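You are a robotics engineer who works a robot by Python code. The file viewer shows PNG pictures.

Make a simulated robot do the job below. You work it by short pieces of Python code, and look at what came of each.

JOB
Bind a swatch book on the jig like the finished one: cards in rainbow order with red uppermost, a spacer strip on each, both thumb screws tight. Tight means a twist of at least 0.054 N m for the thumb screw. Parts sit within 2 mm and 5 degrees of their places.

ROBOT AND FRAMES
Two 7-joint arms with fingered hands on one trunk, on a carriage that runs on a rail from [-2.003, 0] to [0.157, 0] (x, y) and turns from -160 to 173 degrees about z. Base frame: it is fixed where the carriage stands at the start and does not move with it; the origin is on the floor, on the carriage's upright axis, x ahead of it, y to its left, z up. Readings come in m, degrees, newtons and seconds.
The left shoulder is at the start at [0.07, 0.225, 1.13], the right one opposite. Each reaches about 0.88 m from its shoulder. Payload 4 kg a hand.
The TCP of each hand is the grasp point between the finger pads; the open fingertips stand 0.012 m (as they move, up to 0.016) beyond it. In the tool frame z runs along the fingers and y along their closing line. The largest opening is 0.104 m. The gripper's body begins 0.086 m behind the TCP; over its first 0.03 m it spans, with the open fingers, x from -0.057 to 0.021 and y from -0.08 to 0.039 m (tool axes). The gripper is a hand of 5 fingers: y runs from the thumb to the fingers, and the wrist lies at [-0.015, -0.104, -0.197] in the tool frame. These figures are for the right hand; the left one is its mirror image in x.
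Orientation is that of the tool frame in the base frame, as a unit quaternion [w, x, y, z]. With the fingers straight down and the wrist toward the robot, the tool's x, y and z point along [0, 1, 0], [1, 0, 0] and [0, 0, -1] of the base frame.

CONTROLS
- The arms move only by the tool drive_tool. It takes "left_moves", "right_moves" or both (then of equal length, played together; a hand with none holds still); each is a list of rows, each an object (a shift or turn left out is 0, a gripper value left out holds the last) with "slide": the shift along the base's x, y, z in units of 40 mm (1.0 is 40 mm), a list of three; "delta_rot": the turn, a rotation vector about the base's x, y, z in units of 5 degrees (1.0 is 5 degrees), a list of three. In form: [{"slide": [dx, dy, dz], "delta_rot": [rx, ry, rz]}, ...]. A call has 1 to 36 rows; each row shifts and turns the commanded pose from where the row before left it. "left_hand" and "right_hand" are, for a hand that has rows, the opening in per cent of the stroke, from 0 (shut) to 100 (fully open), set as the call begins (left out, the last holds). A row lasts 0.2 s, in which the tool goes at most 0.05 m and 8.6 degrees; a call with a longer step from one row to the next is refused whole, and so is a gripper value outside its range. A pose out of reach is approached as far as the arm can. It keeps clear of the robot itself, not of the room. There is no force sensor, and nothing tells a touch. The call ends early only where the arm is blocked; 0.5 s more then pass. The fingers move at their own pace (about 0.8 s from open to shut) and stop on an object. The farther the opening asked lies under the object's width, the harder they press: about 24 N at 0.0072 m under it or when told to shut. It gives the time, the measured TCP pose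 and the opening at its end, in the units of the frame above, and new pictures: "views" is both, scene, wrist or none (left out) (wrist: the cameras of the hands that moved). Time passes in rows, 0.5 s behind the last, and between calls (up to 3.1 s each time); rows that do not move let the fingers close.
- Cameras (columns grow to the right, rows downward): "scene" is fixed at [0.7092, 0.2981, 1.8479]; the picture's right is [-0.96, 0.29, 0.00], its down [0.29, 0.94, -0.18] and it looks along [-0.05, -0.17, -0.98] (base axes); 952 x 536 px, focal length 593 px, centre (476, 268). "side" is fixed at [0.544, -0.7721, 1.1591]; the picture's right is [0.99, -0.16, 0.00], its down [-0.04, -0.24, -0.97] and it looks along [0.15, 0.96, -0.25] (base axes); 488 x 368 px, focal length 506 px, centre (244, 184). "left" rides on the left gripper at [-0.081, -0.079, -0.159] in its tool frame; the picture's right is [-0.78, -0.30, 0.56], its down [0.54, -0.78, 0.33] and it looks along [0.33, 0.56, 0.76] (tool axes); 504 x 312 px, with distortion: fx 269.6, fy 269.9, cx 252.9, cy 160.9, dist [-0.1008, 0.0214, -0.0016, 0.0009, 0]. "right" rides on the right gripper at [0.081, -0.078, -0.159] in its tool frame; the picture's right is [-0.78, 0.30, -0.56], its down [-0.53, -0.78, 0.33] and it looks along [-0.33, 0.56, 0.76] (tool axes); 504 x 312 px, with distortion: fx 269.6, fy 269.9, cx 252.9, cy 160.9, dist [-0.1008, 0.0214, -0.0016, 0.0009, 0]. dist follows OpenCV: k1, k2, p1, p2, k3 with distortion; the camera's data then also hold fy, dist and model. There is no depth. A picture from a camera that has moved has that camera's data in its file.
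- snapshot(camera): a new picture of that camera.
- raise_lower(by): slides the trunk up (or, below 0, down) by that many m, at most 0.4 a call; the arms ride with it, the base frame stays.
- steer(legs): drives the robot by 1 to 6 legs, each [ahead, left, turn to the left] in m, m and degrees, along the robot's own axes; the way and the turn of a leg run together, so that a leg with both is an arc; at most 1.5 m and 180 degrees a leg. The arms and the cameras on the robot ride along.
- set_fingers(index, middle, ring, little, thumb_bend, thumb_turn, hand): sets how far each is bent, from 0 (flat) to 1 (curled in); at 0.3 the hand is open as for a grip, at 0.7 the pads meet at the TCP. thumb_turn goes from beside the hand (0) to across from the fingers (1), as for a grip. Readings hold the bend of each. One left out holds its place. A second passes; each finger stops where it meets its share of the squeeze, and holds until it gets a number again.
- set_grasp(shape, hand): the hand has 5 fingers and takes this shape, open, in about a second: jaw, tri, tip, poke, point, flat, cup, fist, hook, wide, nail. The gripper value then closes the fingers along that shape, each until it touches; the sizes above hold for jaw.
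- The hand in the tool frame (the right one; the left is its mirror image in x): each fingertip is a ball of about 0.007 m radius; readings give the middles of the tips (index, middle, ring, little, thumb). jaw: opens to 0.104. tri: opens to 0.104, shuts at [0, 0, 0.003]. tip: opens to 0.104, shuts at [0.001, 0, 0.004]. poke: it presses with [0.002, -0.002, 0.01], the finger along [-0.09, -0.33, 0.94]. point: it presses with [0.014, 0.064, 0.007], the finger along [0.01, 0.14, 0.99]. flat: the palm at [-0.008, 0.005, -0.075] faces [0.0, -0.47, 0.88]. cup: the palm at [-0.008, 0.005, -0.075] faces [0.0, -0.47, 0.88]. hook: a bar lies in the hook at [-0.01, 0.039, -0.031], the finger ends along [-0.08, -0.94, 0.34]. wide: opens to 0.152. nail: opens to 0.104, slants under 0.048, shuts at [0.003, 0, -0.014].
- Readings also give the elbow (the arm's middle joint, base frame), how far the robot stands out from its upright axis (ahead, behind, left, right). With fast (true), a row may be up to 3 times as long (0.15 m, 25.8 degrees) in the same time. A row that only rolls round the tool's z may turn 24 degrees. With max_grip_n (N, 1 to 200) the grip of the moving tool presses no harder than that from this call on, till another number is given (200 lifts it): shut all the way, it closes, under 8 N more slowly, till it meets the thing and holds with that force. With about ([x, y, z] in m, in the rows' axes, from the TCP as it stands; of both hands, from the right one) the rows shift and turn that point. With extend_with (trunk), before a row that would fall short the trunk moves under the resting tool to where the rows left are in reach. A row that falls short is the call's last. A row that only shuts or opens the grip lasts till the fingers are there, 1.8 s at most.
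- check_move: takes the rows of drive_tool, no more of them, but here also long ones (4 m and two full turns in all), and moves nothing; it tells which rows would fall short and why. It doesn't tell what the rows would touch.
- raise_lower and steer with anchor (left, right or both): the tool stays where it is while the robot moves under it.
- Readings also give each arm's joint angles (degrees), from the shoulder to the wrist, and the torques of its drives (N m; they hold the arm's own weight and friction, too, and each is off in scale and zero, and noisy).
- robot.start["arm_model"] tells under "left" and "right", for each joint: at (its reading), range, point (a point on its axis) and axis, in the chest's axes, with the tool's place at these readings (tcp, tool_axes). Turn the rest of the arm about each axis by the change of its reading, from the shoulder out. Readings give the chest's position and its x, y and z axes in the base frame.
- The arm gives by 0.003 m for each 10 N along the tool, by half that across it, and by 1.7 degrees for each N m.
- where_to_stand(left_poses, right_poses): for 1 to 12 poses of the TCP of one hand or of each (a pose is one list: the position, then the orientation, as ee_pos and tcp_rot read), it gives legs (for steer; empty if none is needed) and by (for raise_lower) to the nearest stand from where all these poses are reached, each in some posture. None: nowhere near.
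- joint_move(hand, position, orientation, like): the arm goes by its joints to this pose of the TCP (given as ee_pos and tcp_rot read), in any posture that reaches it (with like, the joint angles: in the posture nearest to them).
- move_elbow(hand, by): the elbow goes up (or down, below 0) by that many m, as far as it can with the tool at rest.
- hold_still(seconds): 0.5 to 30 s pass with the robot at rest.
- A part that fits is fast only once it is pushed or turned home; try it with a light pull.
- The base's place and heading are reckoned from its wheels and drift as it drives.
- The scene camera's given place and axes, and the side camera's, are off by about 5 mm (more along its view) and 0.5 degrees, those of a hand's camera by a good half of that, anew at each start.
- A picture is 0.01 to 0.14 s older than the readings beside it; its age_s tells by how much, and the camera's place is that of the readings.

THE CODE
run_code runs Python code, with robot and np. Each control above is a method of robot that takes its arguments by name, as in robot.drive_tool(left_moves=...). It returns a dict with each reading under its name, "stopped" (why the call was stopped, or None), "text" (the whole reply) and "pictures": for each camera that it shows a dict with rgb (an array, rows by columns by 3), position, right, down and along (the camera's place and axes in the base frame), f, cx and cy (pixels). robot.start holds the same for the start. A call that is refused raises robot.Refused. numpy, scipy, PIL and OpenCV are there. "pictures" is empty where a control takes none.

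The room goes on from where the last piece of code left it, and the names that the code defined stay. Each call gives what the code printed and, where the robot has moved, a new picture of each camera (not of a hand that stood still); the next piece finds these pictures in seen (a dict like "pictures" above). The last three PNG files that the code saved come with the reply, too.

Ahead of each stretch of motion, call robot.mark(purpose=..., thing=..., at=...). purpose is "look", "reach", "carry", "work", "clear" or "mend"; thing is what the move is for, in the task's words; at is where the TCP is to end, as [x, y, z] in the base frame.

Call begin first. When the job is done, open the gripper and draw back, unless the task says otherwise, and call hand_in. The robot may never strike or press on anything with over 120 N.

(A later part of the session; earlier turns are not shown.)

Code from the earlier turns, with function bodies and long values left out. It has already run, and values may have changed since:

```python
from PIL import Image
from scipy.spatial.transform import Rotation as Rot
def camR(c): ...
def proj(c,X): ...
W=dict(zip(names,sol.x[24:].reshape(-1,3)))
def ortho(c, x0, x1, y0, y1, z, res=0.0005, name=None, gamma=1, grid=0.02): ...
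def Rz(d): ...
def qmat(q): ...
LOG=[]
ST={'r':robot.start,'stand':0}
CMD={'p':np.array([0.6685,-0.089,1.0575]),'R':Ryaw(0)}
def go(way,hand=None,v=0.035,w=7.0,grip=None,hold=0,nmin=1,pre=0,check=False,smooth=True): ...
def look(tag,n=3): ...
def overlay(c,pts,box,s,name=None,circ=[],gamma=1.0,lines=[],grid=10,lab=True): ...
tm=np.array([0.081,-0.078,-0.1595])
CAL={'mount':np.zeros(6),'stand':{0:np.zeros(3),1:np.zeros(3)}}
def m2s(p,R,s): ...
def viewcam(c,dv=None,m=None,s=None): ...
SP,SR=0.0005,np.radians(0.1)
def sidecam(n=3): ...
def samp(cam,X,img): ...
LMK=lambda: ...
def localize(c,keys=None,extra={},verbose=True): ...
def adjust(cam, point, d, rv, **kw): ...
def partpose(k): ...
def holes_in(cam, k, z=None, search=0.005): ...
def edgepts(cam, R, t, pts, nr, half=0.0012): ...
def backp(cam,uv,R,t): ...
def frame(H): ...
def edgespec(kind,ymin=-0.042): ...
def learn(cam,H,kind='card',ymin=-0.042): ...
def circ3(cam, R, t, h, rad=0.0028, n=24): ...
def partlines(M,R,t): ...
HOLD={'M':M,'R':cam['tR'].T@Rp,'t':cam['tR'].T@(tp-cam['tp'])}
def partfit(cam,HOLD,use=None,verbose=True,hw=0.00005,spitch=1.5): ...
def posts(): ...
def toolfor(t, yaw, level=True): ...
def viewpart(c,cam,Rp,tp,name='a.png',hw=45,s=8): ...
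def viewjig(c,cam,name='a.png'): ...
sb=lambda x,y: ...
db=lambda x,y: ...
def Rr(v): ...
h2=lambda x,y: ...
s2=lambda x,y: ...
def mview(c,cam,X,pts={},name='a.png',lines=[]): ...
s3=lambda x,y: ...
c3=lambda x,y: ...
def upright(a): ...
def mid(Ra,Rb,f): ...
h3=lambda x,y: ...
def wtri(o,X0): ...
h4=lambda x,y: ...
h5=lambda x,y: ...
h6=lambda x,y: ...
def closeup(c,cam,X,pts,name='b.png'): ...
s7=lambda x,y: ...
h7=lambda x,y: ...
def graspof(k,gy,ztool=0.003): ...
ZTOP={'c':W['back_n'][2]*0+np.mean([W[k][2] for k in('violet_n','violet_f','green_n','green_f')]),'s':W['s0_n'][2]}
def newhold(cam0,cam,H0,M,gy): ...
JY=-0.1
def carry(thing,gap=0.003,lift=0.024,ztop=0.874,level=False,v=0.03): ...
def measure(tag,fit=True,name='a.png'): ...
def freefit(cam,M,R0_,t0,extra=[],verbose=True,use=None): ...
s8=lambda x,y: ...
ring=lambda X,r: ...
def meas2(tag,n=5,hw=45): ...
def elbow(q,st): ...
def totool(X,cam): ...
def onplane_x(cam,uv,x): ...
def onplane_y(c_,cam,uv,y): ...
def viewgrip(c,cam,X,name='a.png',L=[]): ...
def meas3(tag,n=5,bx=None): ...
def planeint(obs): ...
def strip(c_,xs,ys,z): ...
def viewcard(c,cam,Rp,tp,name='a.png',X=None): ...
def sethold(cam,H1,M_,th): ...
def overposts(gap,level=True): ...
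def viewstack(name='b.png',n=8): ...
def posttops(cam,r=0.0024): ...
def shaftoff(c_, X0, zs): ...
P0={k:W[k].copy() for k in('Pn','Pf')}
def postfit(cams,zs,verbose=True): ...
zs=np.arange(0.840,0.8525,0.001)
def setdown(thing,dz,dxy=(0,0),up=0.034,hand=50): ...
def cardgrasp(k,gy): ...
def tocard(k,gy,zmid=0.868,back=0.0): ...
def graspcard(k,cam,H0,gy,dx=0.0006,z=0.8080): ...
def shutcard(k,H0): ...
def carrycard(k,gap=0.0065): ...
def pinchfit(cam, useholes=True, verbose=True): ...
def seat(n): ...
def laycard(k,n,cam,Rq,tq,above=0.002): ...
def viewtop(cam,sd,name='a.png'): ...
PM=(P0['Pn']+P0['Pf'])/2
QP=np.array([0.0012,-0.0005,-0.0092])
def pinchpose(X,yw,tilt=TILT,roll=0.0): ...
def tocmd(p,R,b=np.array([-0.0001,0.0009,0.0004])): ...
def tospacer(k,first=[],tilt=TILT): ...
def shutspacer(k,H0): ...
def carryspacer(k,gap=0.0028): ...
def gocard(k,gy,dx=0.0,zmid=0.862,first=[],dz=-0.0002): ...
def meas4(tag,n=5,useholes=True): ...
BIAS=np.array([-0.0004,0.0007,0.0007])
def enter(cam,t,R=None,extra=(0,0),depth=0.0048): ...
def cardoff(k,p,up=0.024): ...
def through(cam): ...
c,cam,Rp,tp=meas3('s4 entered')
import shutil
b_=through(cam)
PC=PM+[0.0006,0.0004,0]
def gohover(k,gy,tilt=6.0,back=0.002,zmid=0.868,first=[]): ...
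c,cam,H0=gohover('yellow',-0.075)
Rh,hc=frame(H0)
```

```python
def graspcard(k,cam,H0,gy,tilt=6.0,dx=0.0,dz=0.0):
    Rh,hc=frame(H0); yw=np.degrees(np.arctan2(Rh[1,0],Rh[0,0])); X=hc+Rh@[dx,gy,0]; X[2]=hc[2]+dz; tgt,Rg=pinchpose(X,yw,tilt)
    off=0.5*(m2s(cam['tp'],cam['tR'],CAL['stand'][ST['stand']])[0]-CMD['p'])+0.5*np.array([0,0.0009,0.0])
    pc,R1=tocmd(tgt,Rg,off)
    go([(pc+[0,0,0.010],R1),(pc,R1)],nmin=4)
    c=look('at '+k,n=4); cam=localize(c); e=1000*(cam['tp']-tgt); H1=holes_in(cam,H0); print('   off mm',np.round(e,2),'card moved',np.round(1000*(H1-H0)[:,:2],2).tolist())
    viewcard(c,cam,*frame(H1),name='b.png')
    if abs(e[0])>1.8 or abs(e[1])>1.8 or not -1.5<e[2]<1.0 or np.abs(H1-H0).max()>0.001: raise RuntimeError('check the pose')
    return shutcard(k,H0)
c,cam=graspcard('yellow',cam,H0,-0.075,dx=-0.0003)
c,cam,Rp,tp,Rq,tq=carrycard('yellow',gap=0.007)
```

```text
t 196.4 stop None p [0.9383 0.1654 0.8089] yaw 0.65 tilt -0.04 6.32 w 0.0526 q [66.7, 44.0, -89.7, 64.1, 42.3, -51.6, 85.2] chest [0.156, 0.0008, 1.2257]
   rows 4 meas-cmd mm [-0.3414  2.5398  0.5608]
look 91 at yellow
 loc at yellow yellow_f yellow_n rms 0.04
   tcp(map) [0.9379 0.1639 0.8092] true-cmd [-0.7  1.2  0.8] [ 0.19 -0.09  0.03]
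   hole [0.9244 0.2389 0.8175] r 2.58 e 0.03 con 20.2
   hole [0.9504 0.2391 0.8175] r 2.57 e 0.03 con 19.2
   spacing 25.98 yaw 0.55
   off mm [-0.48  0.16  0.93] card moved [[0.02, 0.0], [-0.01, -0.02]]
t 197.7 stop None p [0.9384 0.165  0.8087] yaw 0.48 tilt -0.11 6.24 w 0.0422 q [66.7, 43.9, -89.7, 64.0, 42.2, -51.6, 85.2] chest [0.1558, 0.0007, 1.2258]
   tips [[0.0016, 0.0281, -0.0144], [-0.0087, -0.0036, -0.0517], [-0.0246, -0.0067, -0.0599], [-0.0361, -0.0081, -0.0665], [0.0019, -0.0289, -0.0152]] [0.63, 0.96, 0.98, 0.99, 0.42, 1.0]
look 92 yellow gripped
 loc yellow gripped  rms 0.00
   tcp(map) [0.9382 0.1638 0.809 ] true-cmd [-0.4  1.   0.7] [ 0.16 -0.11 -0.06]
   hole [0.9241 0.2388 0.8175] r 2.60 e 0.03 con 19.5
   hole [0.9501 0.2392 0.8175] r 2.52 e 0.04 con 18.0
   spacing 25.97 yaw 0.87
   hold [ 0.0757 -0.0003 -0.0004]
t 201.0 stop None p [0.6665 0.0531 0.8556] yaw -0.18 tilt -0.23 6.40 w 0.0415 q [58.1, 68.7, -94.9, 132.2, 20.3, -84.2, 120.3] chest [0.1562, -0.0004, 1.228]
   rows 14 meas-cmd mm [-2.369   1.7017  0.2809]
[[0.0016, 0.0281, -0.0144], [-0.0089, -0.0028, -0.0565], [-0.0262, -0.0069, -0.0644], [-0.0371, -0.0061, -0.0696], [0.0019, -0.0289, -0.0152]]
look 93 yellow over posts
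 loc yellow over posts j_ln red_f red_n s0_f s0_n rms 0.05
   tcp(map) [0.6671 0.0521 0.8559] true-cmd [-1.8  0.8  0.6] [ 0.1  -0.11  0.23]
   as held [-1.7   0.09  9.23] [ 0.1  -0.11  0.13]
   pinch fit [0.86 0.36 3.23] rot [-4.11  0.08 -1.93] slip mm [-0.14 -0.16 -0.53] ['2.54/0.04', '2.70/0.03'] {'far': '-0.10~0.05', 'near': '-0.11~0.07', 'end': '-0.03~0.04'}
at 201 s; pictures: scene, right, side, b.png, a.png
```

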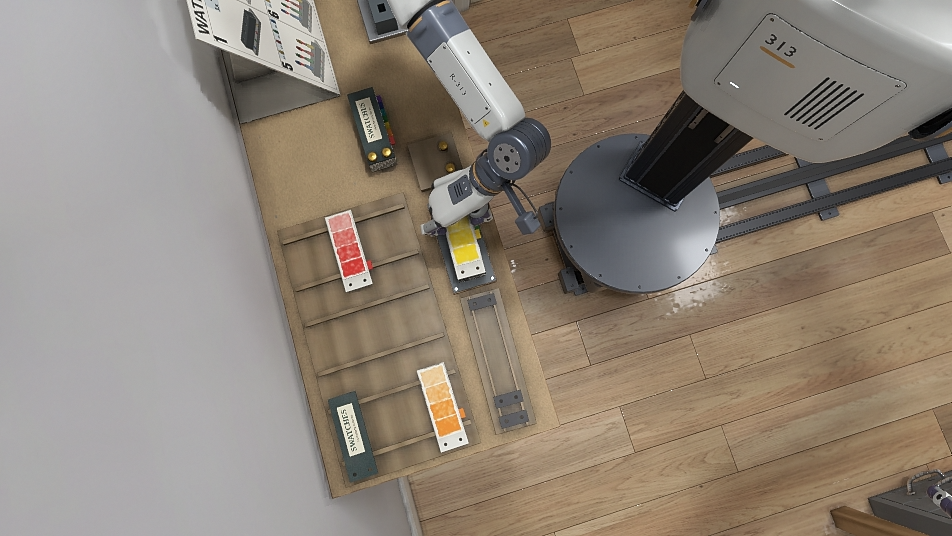

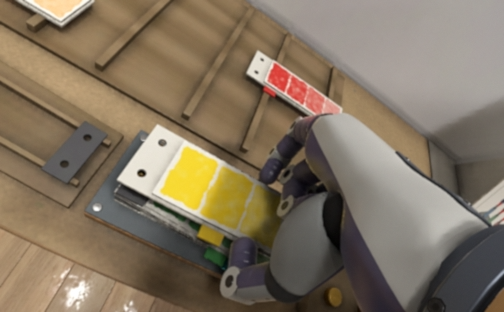

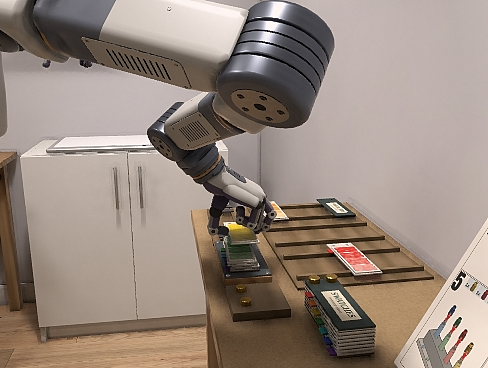

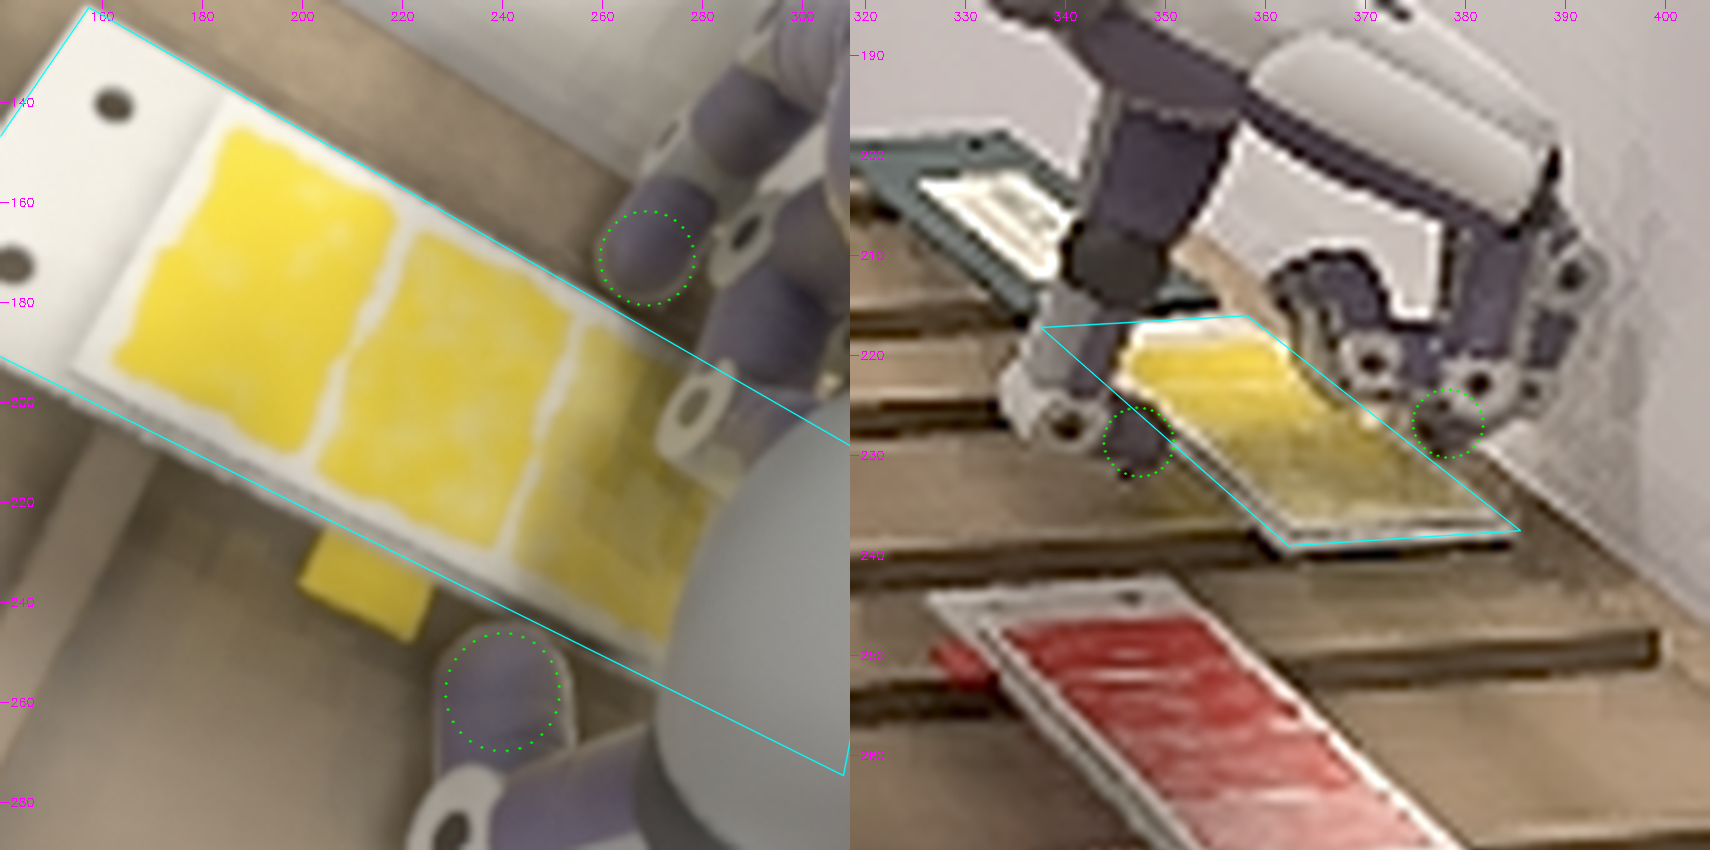

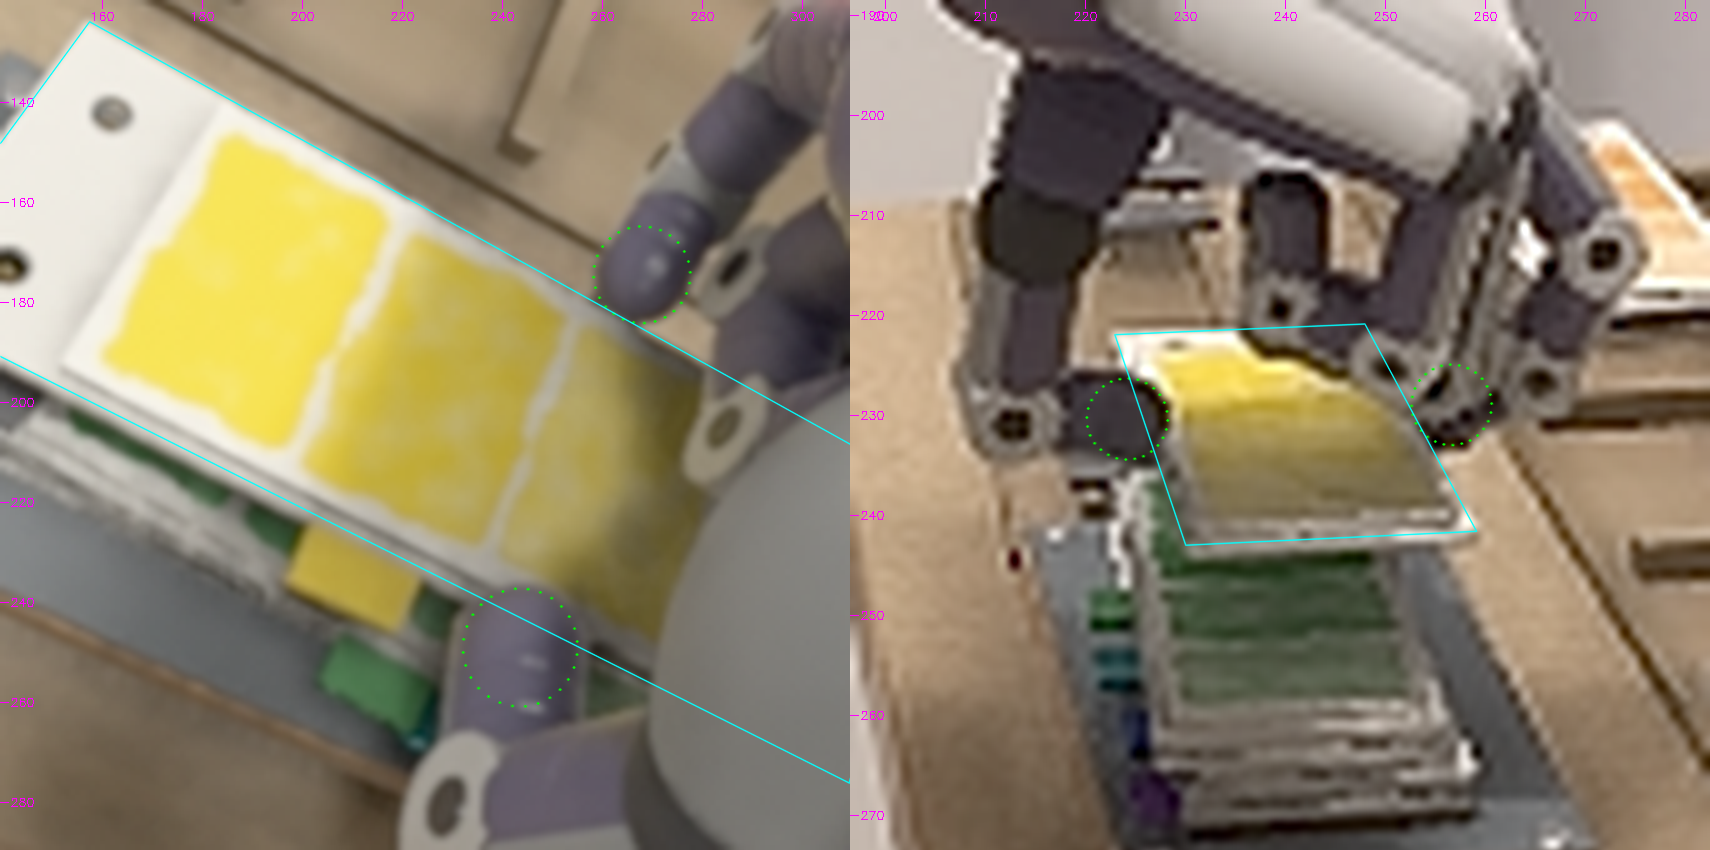

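```python
HOLD['R']=cam['tR'].T@Rq; HOLD['t']=cam['tR'].T@(tq-cam['tp'])
err=m2s(cam['tp'],cam['tR'],CAL['stand'][ST['stand']])[0]-CMD['p']; e=(tq-PC)+np.array([0.6,0.8,0.7])*(BIAS-err); print(1000*e)
p,R1=adjust(cam,tq,[-e[0],-e[1],0],[2.0,0,1.3])
go([(p+[0,0,0.0003],R1),(p+[0,0,-0.001],R1),(p+[0,0,-e[2]-0.0045],R1)],nmin=5)
c,cam,Rp,tp,Rq,tq=meas4('yellow entered',useholes=False); print(through(cam))
```

```text
[1.688  0.2747 3.2994]
t 202.3 stop None p [0.6685 0.0528 0.8452] yaw 0.96 tilt -0.23 8.43 w 0.0415 q [56.2, 69.8, -95.4, 131.2, 16.9, -79.7, 121.4] chest [0.1563, -0.0004, 1.228]
   rows 5 meas-cmd mm [-0.3933  1.5747  0.3145]
look 94 yellow entered
 loc yellow entered j_ln red_f red_n s0_f s0_n rms 0.04
   tcp(map) [0.6687 0.0517 0.845 ] true-cmd [-0.2  0.5  0.1] [ 0.11 -0.07  0.1 ]
   as held [ 0.96 -0.2  -5.02] [-2.1   0.11 -0.75]
   pinch fit [ 0.29 -0.29 -7.23] rot [-3.32  0.82 -0.11] slip mm [-0.01 -0.33 -0.64] ['2.85/0.37', '2.90/0.31'] {'far': '0.01~0.08', 'near': '-0.01~0.10', 'end': '-0.11~0.02'}
[0.4205911159515381, 0.37177222967147827]
at 202 s; pictures: scene, right, side, a.png
```

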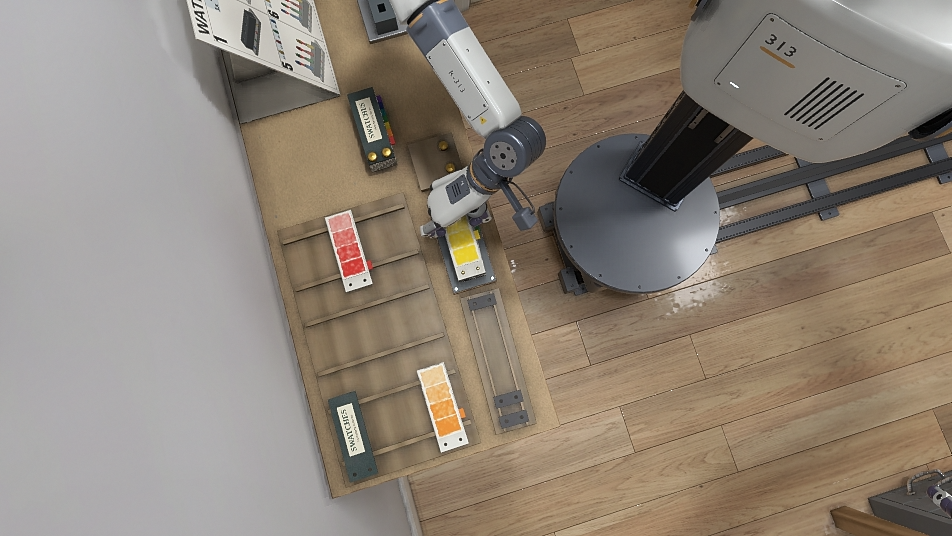

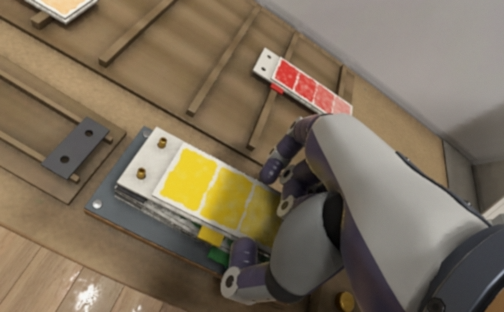

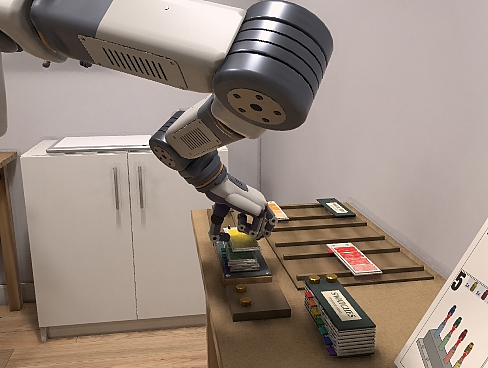

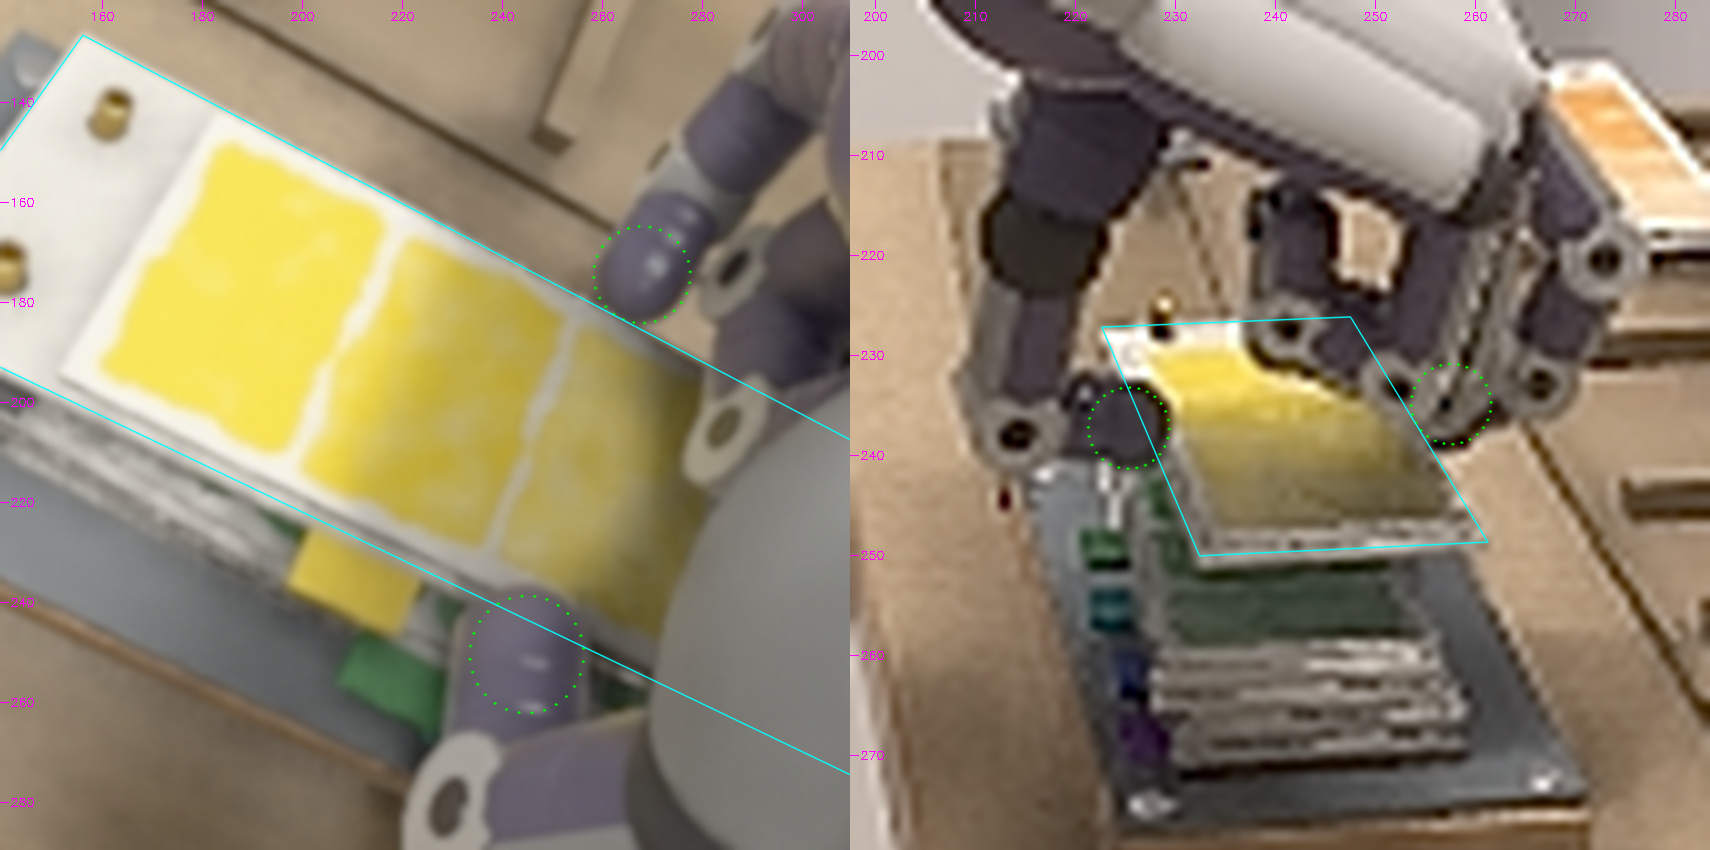

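```python
def laycard(k,n,cam,Rq,tq,above=0.005,lev=0.0):
    piv=cam['tp']+cam['tR']@QP; zp=tq[2]-((Rq[:,2][:2]@(piv-tq)[:2])/Rq[2,2])   # card's top at the pinch
    rv=Rot.from_matrix(Rz(JY)@Rq.T).as_rotvec(degrees=True); d=np.r_[0.5*(PC+PM)[:2]-tq[:2],seat(n)+above-zp]
    err=m2s(cam['tp'],cam['tR'],CAL['stand'][ST['stand']])[0]-CMD['p']; d[:2]+=0.7*(err-BIAS)[:2]
    p,R=adjust(cam,tq,d,[0,0,rv[2]]); print('   down',np.round(1000*d,1),'turn',np.round(rv,1))
    go((p,R),nmin=max(2,int(np.ceil(-d[2]/0.0055))))
    robot.mark(purpose='clear',thing=k+(' card' if k!='front' else ' cover'),at=[float(x) for x in p+[0,0,0.02]])
    return p
def cardoff(k,p,up=0.020):
    go((p+[0,0,up],CMD['R']),hand=46,pre=1,v=0.01)
    c=look(k+' placed',n=5); cam=localize(c); sd=sidecam(6); z_=zs[zs>ZMIN]; res=postfit([(cam,0.0002,z_),(sd,0.0004,z_)],zs); viewtop(cam,sd); Image.fromarray(posttops(cam)).save('b.png'); return c,cam,res
ZMIN=0.8415
p=laycard('yellow',5,cam,Rq,tq,above=0.0055)
c,cam,res=cardoff('yellow',p)
```

```text
down [ -0.4  -0.  -11.3] turn [ 3.3 -0.8  0. ]
t 203.2 stop None p [0.6673 0.0514 0.8343] yaw 0.96 tilt -0.23 8.43 w 0.0415 q [54.9, 69.0, -95.8, 130.0, 15.5, -79.2, 122.2] chest [0.1563, -0.0004, 1.228]
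   rows 3 meas-cmd mm [-1.1889  0.204   0.6974]
t 205.0 stop None p [0.6699 0.0529 0.8538] yaw 0.95 tilt -0.39 8.43 w 0.0476 q [56.5, 70.4, -94.2, 132.3, 18.0, -80.5, 120.5] chest [0.1562, -0.0004, 1.228]
   rows 4 meas-cmd mm [1.4111 1.704  0.1974]
look 95 yellow placed
 loc yellow placed j_lf j_ln red_f red_n s0_f s0_n rms 0.19
   tcp(map) [0.6687 0.0519 0.8539] true-cmd [0.3 0.8 0.3] [ 0.16 -0.16  0.08]
    Pn [-0.08  0.7 ]  -0.74~0.02 along [ 0.3  -0.95]; -0.13~0.20 along [ 0.99 -0.12];
    Pf [2.41 0.57]  -0.09~0.11 along [ 0.22 -0.98]; 2.96~1.08 along [ 0.99 -0.15];
at 205 s; pictures: scene, right, side, a.png, b.png
```

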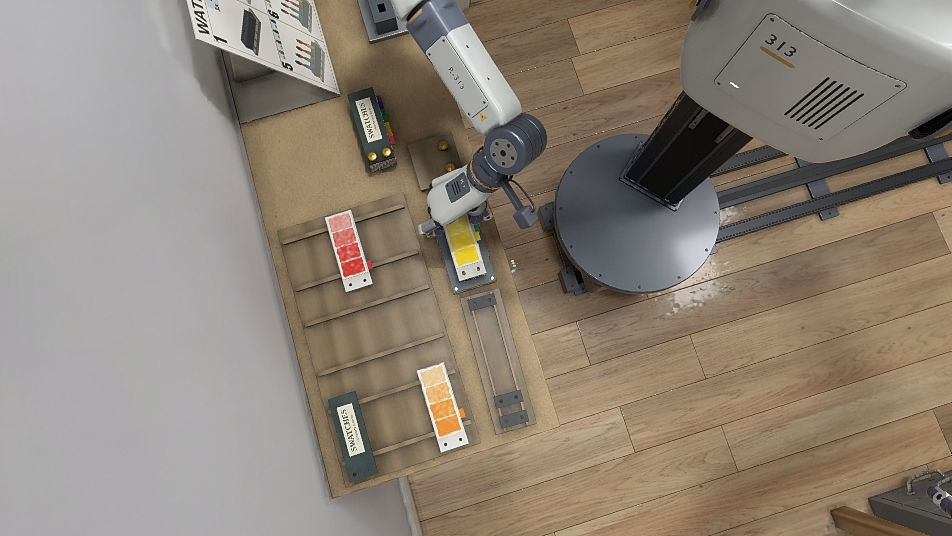

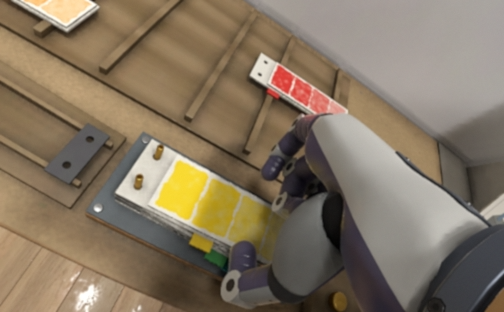

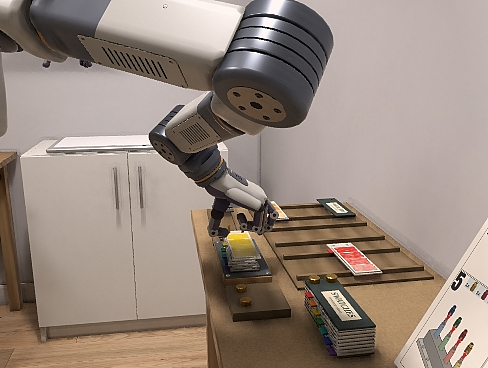

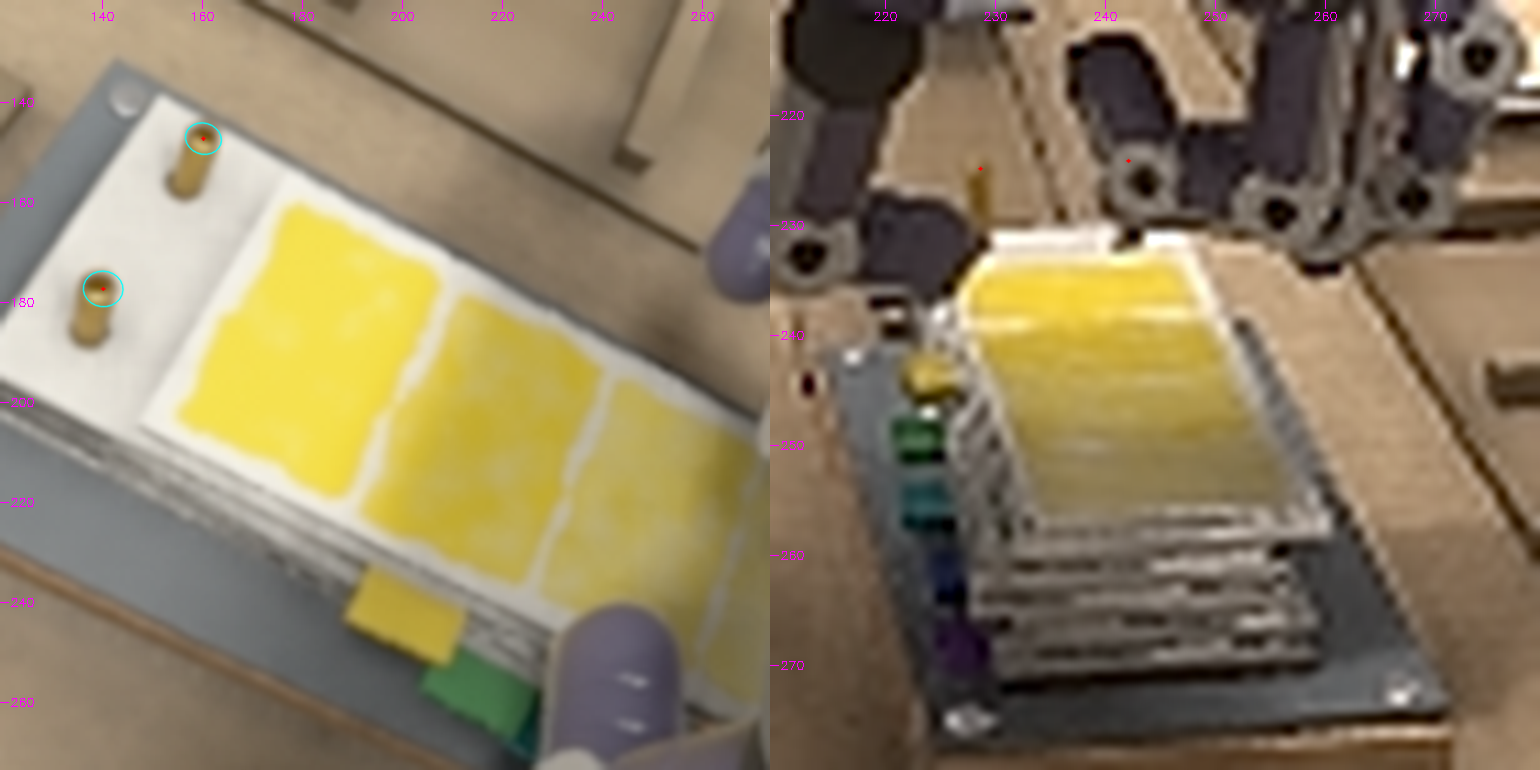

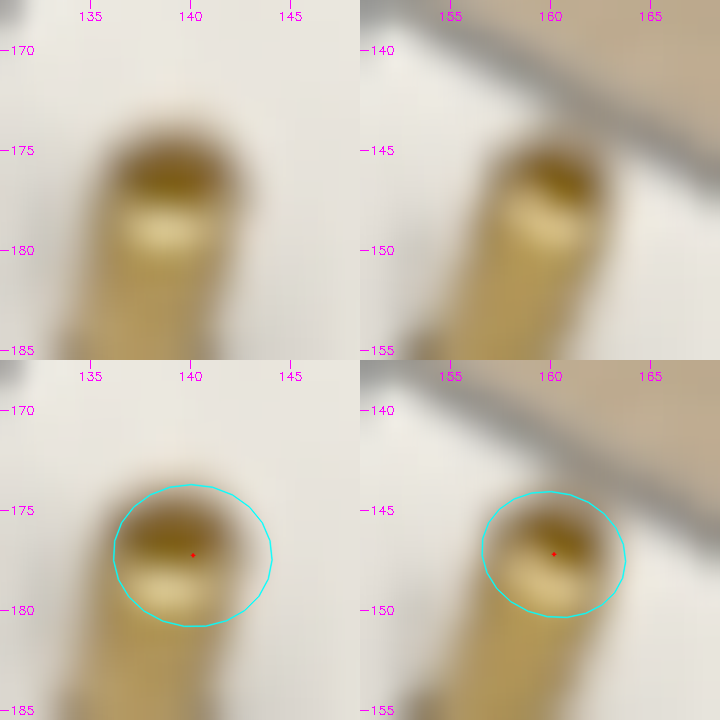

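```python
PC=PM+[0.0,0.0004,0]; JY0=-0.1; JY=-1.0
def tospacer(k,first=[],tilt=6.0,hand=52):
    hc,yw=partpose(k); g,Rg=pinchpose(hc,yw,tilt); pc,Rc=tocmd(g,Rg)
    robot.mark(purpose='reach',thing='spacer strip',at=[float(x) for x in pc])
    go(first+[(pc+[0,-0.012,0.036],Rc),(pc+[0,0,0.016],Rc),(pc+[0,0,0.007],Rc),(pc,Rc)],v=0.04,hand=hand)
    c=look('at '+k,n=5); cam=localize(c); e=1000*(cam['tp']-g); H0=holes_in(cam,k); mv=H0-[W[k+'_n'],W[k+'_f']]; print('   off mm',np.round(e,2),'moved',np.round(1000*mv[:,:2],2).tolist())
    if abs(e[0])>1.8 or abs(e[1])>2 or not -1.5<e[2]<1.0 or np.abs(mv).max()>0.001:
        viewgrip(c,cam,H0.mean(0)); raise RuntimeError('check the pose')
    return c,cam,H0
Rm=pinchpose([0,0,0],-1,6)[1]
c,cam,H0=tospacer('s5',[(CMD['p']+[0,0.04,0.009],Rm),([0.668,0.22,0.86],Rm)])
c,cam=shutspacer('s5',H0)
c,cam,Rp,tp=carryspacer('s5')
```

```text
t 207.7 stop None p [0.669  0.3523 0.8082] yaw -1.45 tilt 0.16 6.08 w 0.0542 q [63.4, 17.1, -90.7, 78.6, 29.4, -85.3, 115.3] chest [0.1563, -0.0002, 1.2283]
   rows 12 meas-cmd mm [-1.7842  3.1297  1.4278]
look 96 at s5
 loc at s5  rms 0.00
   tcp(map) [0.6475 0.3732 0.9282] true-cmd [-23.2  24.1 121.4] [-2.11  1.47 -0.57]
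   hole [0.6531 0.3562 0.8164] r 2.73 e 0.49 con 0.4
   hole [0.6805 0.3532 0.8165] r 3.14 e 0.48 con 0.2
   spacing 27.49 yaw -6.24
   off mm [-23.15  23.18 121.05] moved [[-3.94, 5.59], [-2.78, 3.35]]
Traceback (most recent call last):
  File "code130", line 11, in <module>
    c,cam,H0=tospacer('s5',[(CMD['p']+[0,0.04,0.009],Rm),([0.668,0.22,0.86],Rm)])
             ~~~~~~~~^^^^^^^^^^^^^^^^^^^^^^^^^^^^^^^^^^^^^^^^^^^^^^^^^^^^^^^^^^^^
  File "code130", line 8, in tospacer
    viewgrip(c,cam,H0.mean(0)); raise RuntimeError('check the pose')
                                ^^^^^^^^^^^^^^^^^^^^^^^^^^^^^^^^^^^^
RuntimeError: check the pose
at 208 s; pictures: scene, right, side, a.png
```

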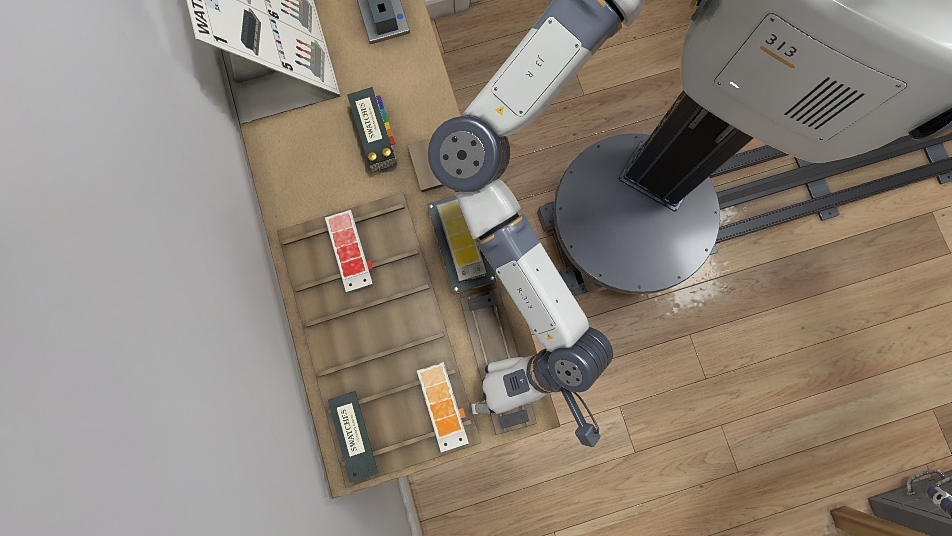

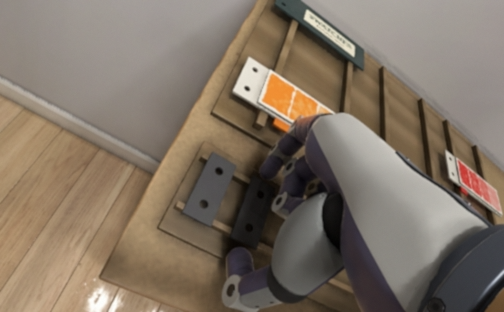

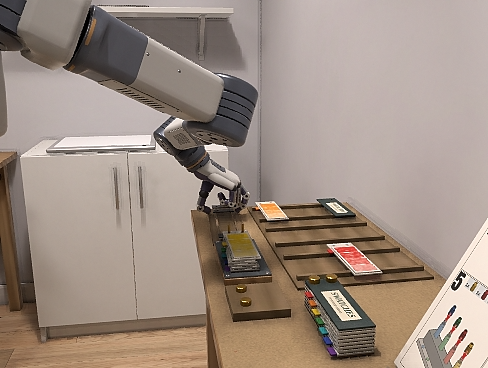

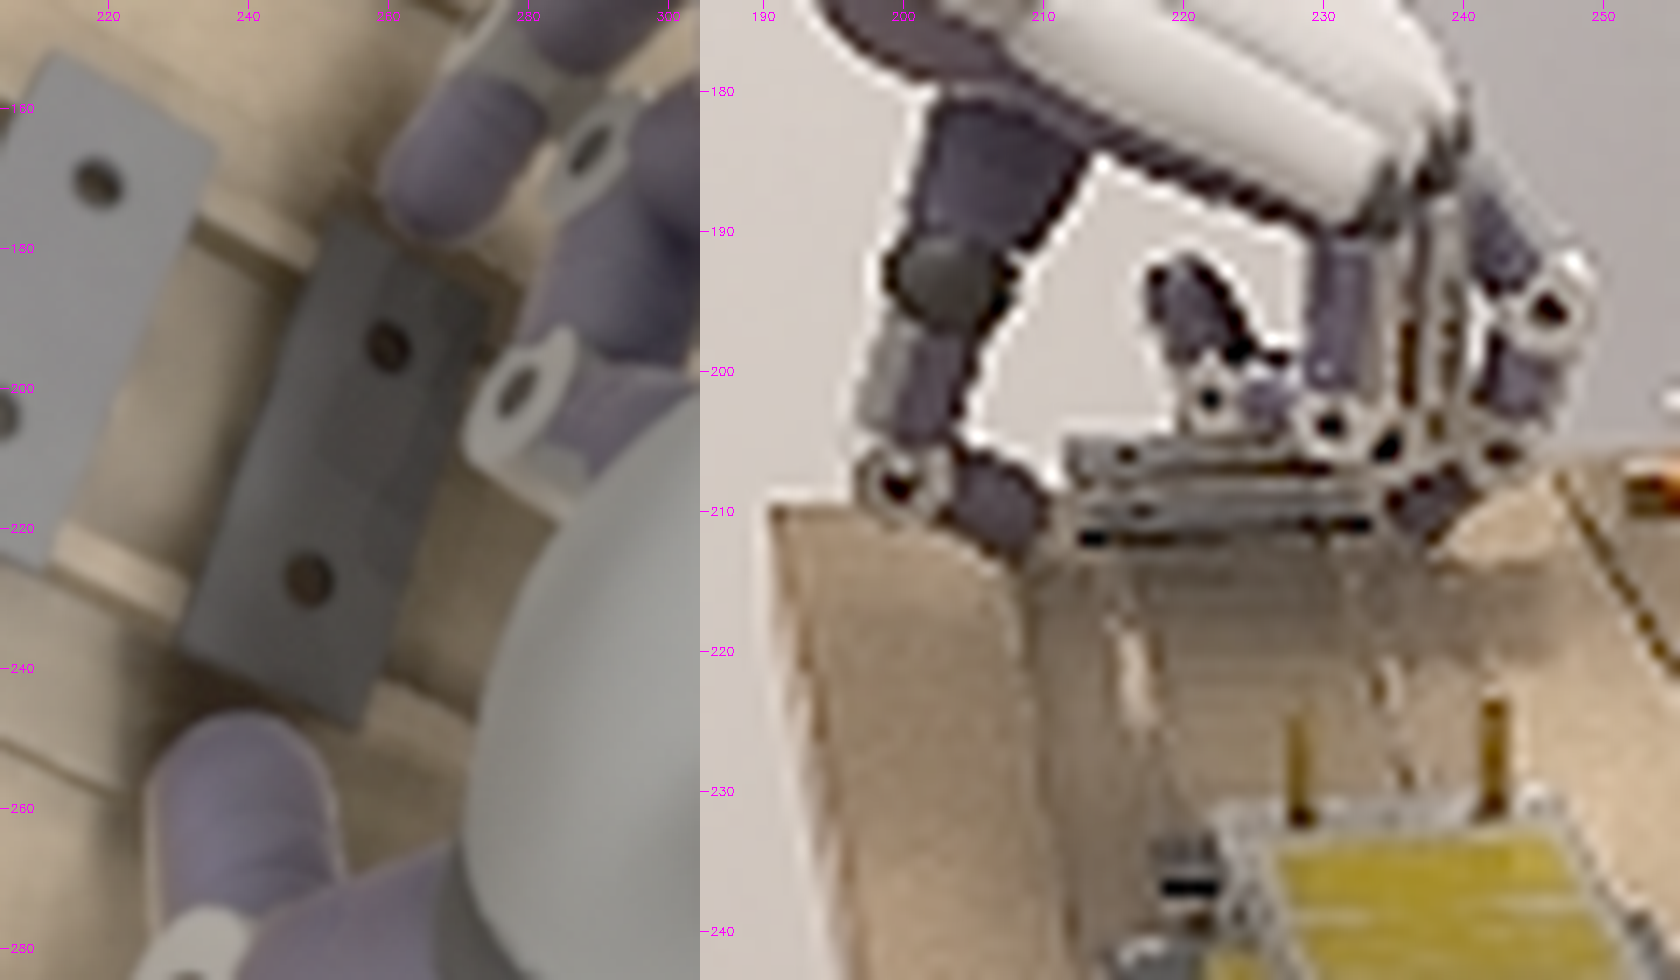

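```python
print(SP,SR)
c=LOG[96]; c['dv']=np.zeros(6); cam=viewcam(c)
print({k:np.round(proj(cam,W[k])[0],1).tolist() for k in LMK()})
Image.fromarray(overlay(cam,{k:W[k] for k in LMK()},(0,0,504,312),3,None,gamma=0.8,grid=50)).save('a.png')
```

```text
0.0005 0.0017453292519943296
{'front_f': [-175.2, 228.1], 'j_lf': [96.6, 469.7], 'j_ln': [163.2, 463.4], 'j_rf': [67.9, 704.4], 'j_rn': [152.8, 660.3], 'orange_f': [5.5, 230.6], 'orange_n': [31.0, 231.6], 'red_f': [-196.6, 665.2], 'red_n': [-133.0, 631.3], 's0_f': [121.0, 434.7], 's0_n': [146.8, 432.4], 's5_f': [113.2, 272.6], 's5_n': [139.5, 272.0], 's6_f': [112.4, 238.9], 's6_n': [138.8, 238.2]}
at 208 s; pictures: a.png
```

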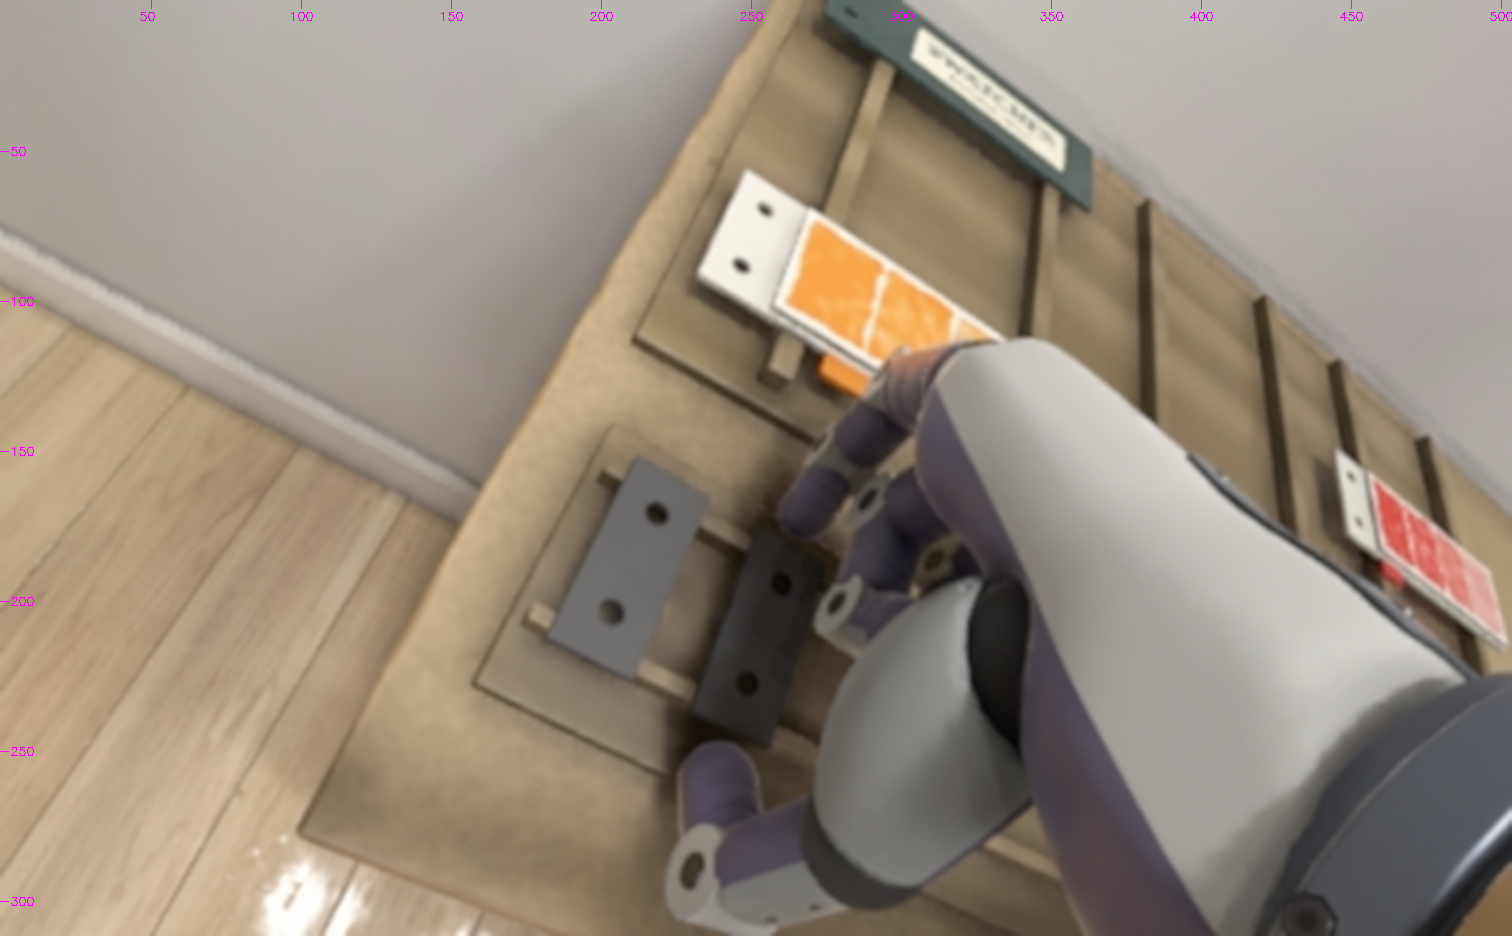

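```python
Rs_=[]
for i in (60,70,80,90,95):
    c_=LOG[i]; Rmean=c_['tm'][1]; rv=lambda R:Rot.from_matrix(R@Rmean.T).as_rotvec()
    Rc_=Rot.from_rotvec(-rv(qmat(c_['r']['right_tcp_rot']))-rv(c_['cmd_R'])).as_matrix()@Rmean; Rs_.append(Rc_.T@camR(c_))
    print(np.round(Rot.from_matrix(Rs_[-1]@Rs_[0].T).as_rotvec(degrees=True),4),Rc_.T@(c_['position']-(3*c_['tm'][0]-np.array(c_['r']['right_ee_pos'])-c_['cmd_p'])),tm)
Rm=Rot.from_matrix(Rs_).mean().as_matrix(); print(Rm.T)
LOG[96].pop('tm'); c=LOG[96]; cam=localize(c)
hc,yw=partpose('s5'); g,Rg=pinchpose(hc,yw,6.0); print(1000*(cam['tp']-g)); H0=holes_in(cam,'s5'); viewgrip(c,cam,hc)
```

```text
[0. 0. 0.] [ 0.081  -0.078  -0.1595] [ 0.081  -0.078  -0.1595]
[ 0. -0.  0.] [ 0.081  -0.078  -0.1595] [ 0.081  -0.078  -0.1595]
[ 0. -0. -0.] [ 0.081  -0.078  -0.1595] [ 0.081  -0.078  -0.1595]
[ 0. -0. -0.] [ 0.081  -0.078  -0.1595] [ 0.081  -0.078  -0.1595]
[ 0. -0.  0.] [ 0.081  -0.078  -0.1595] [ 0.081  -0.078  -0.1595]
[[-0.7764  0.2971 -0.5557]
 [-0.5349 -0.7771  0.3318]
 [-0.3333  0.5549  0.7623]]
 loc at s5 orange_f orange_n red_f red_n s5_f s5_n s6_f s6_n rms 0.09
   tcp(map) [0.6699 0.3509 0.8067] true-cmd [-0.9  1.8 -0.1] [ 0.07 -0.01  0.19]
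[-0.7685  0.8806 -0.4741]
   hole [0.6572 0.3505 0.8164] r 2.73 e 0.04 con 2.4
   hole [0.6832 0.3497 0.8165] r 2.81 e 0.04 con 2.0
   spacing 26.05 yaw -1.76
at 208 s; pictures: a.png
```

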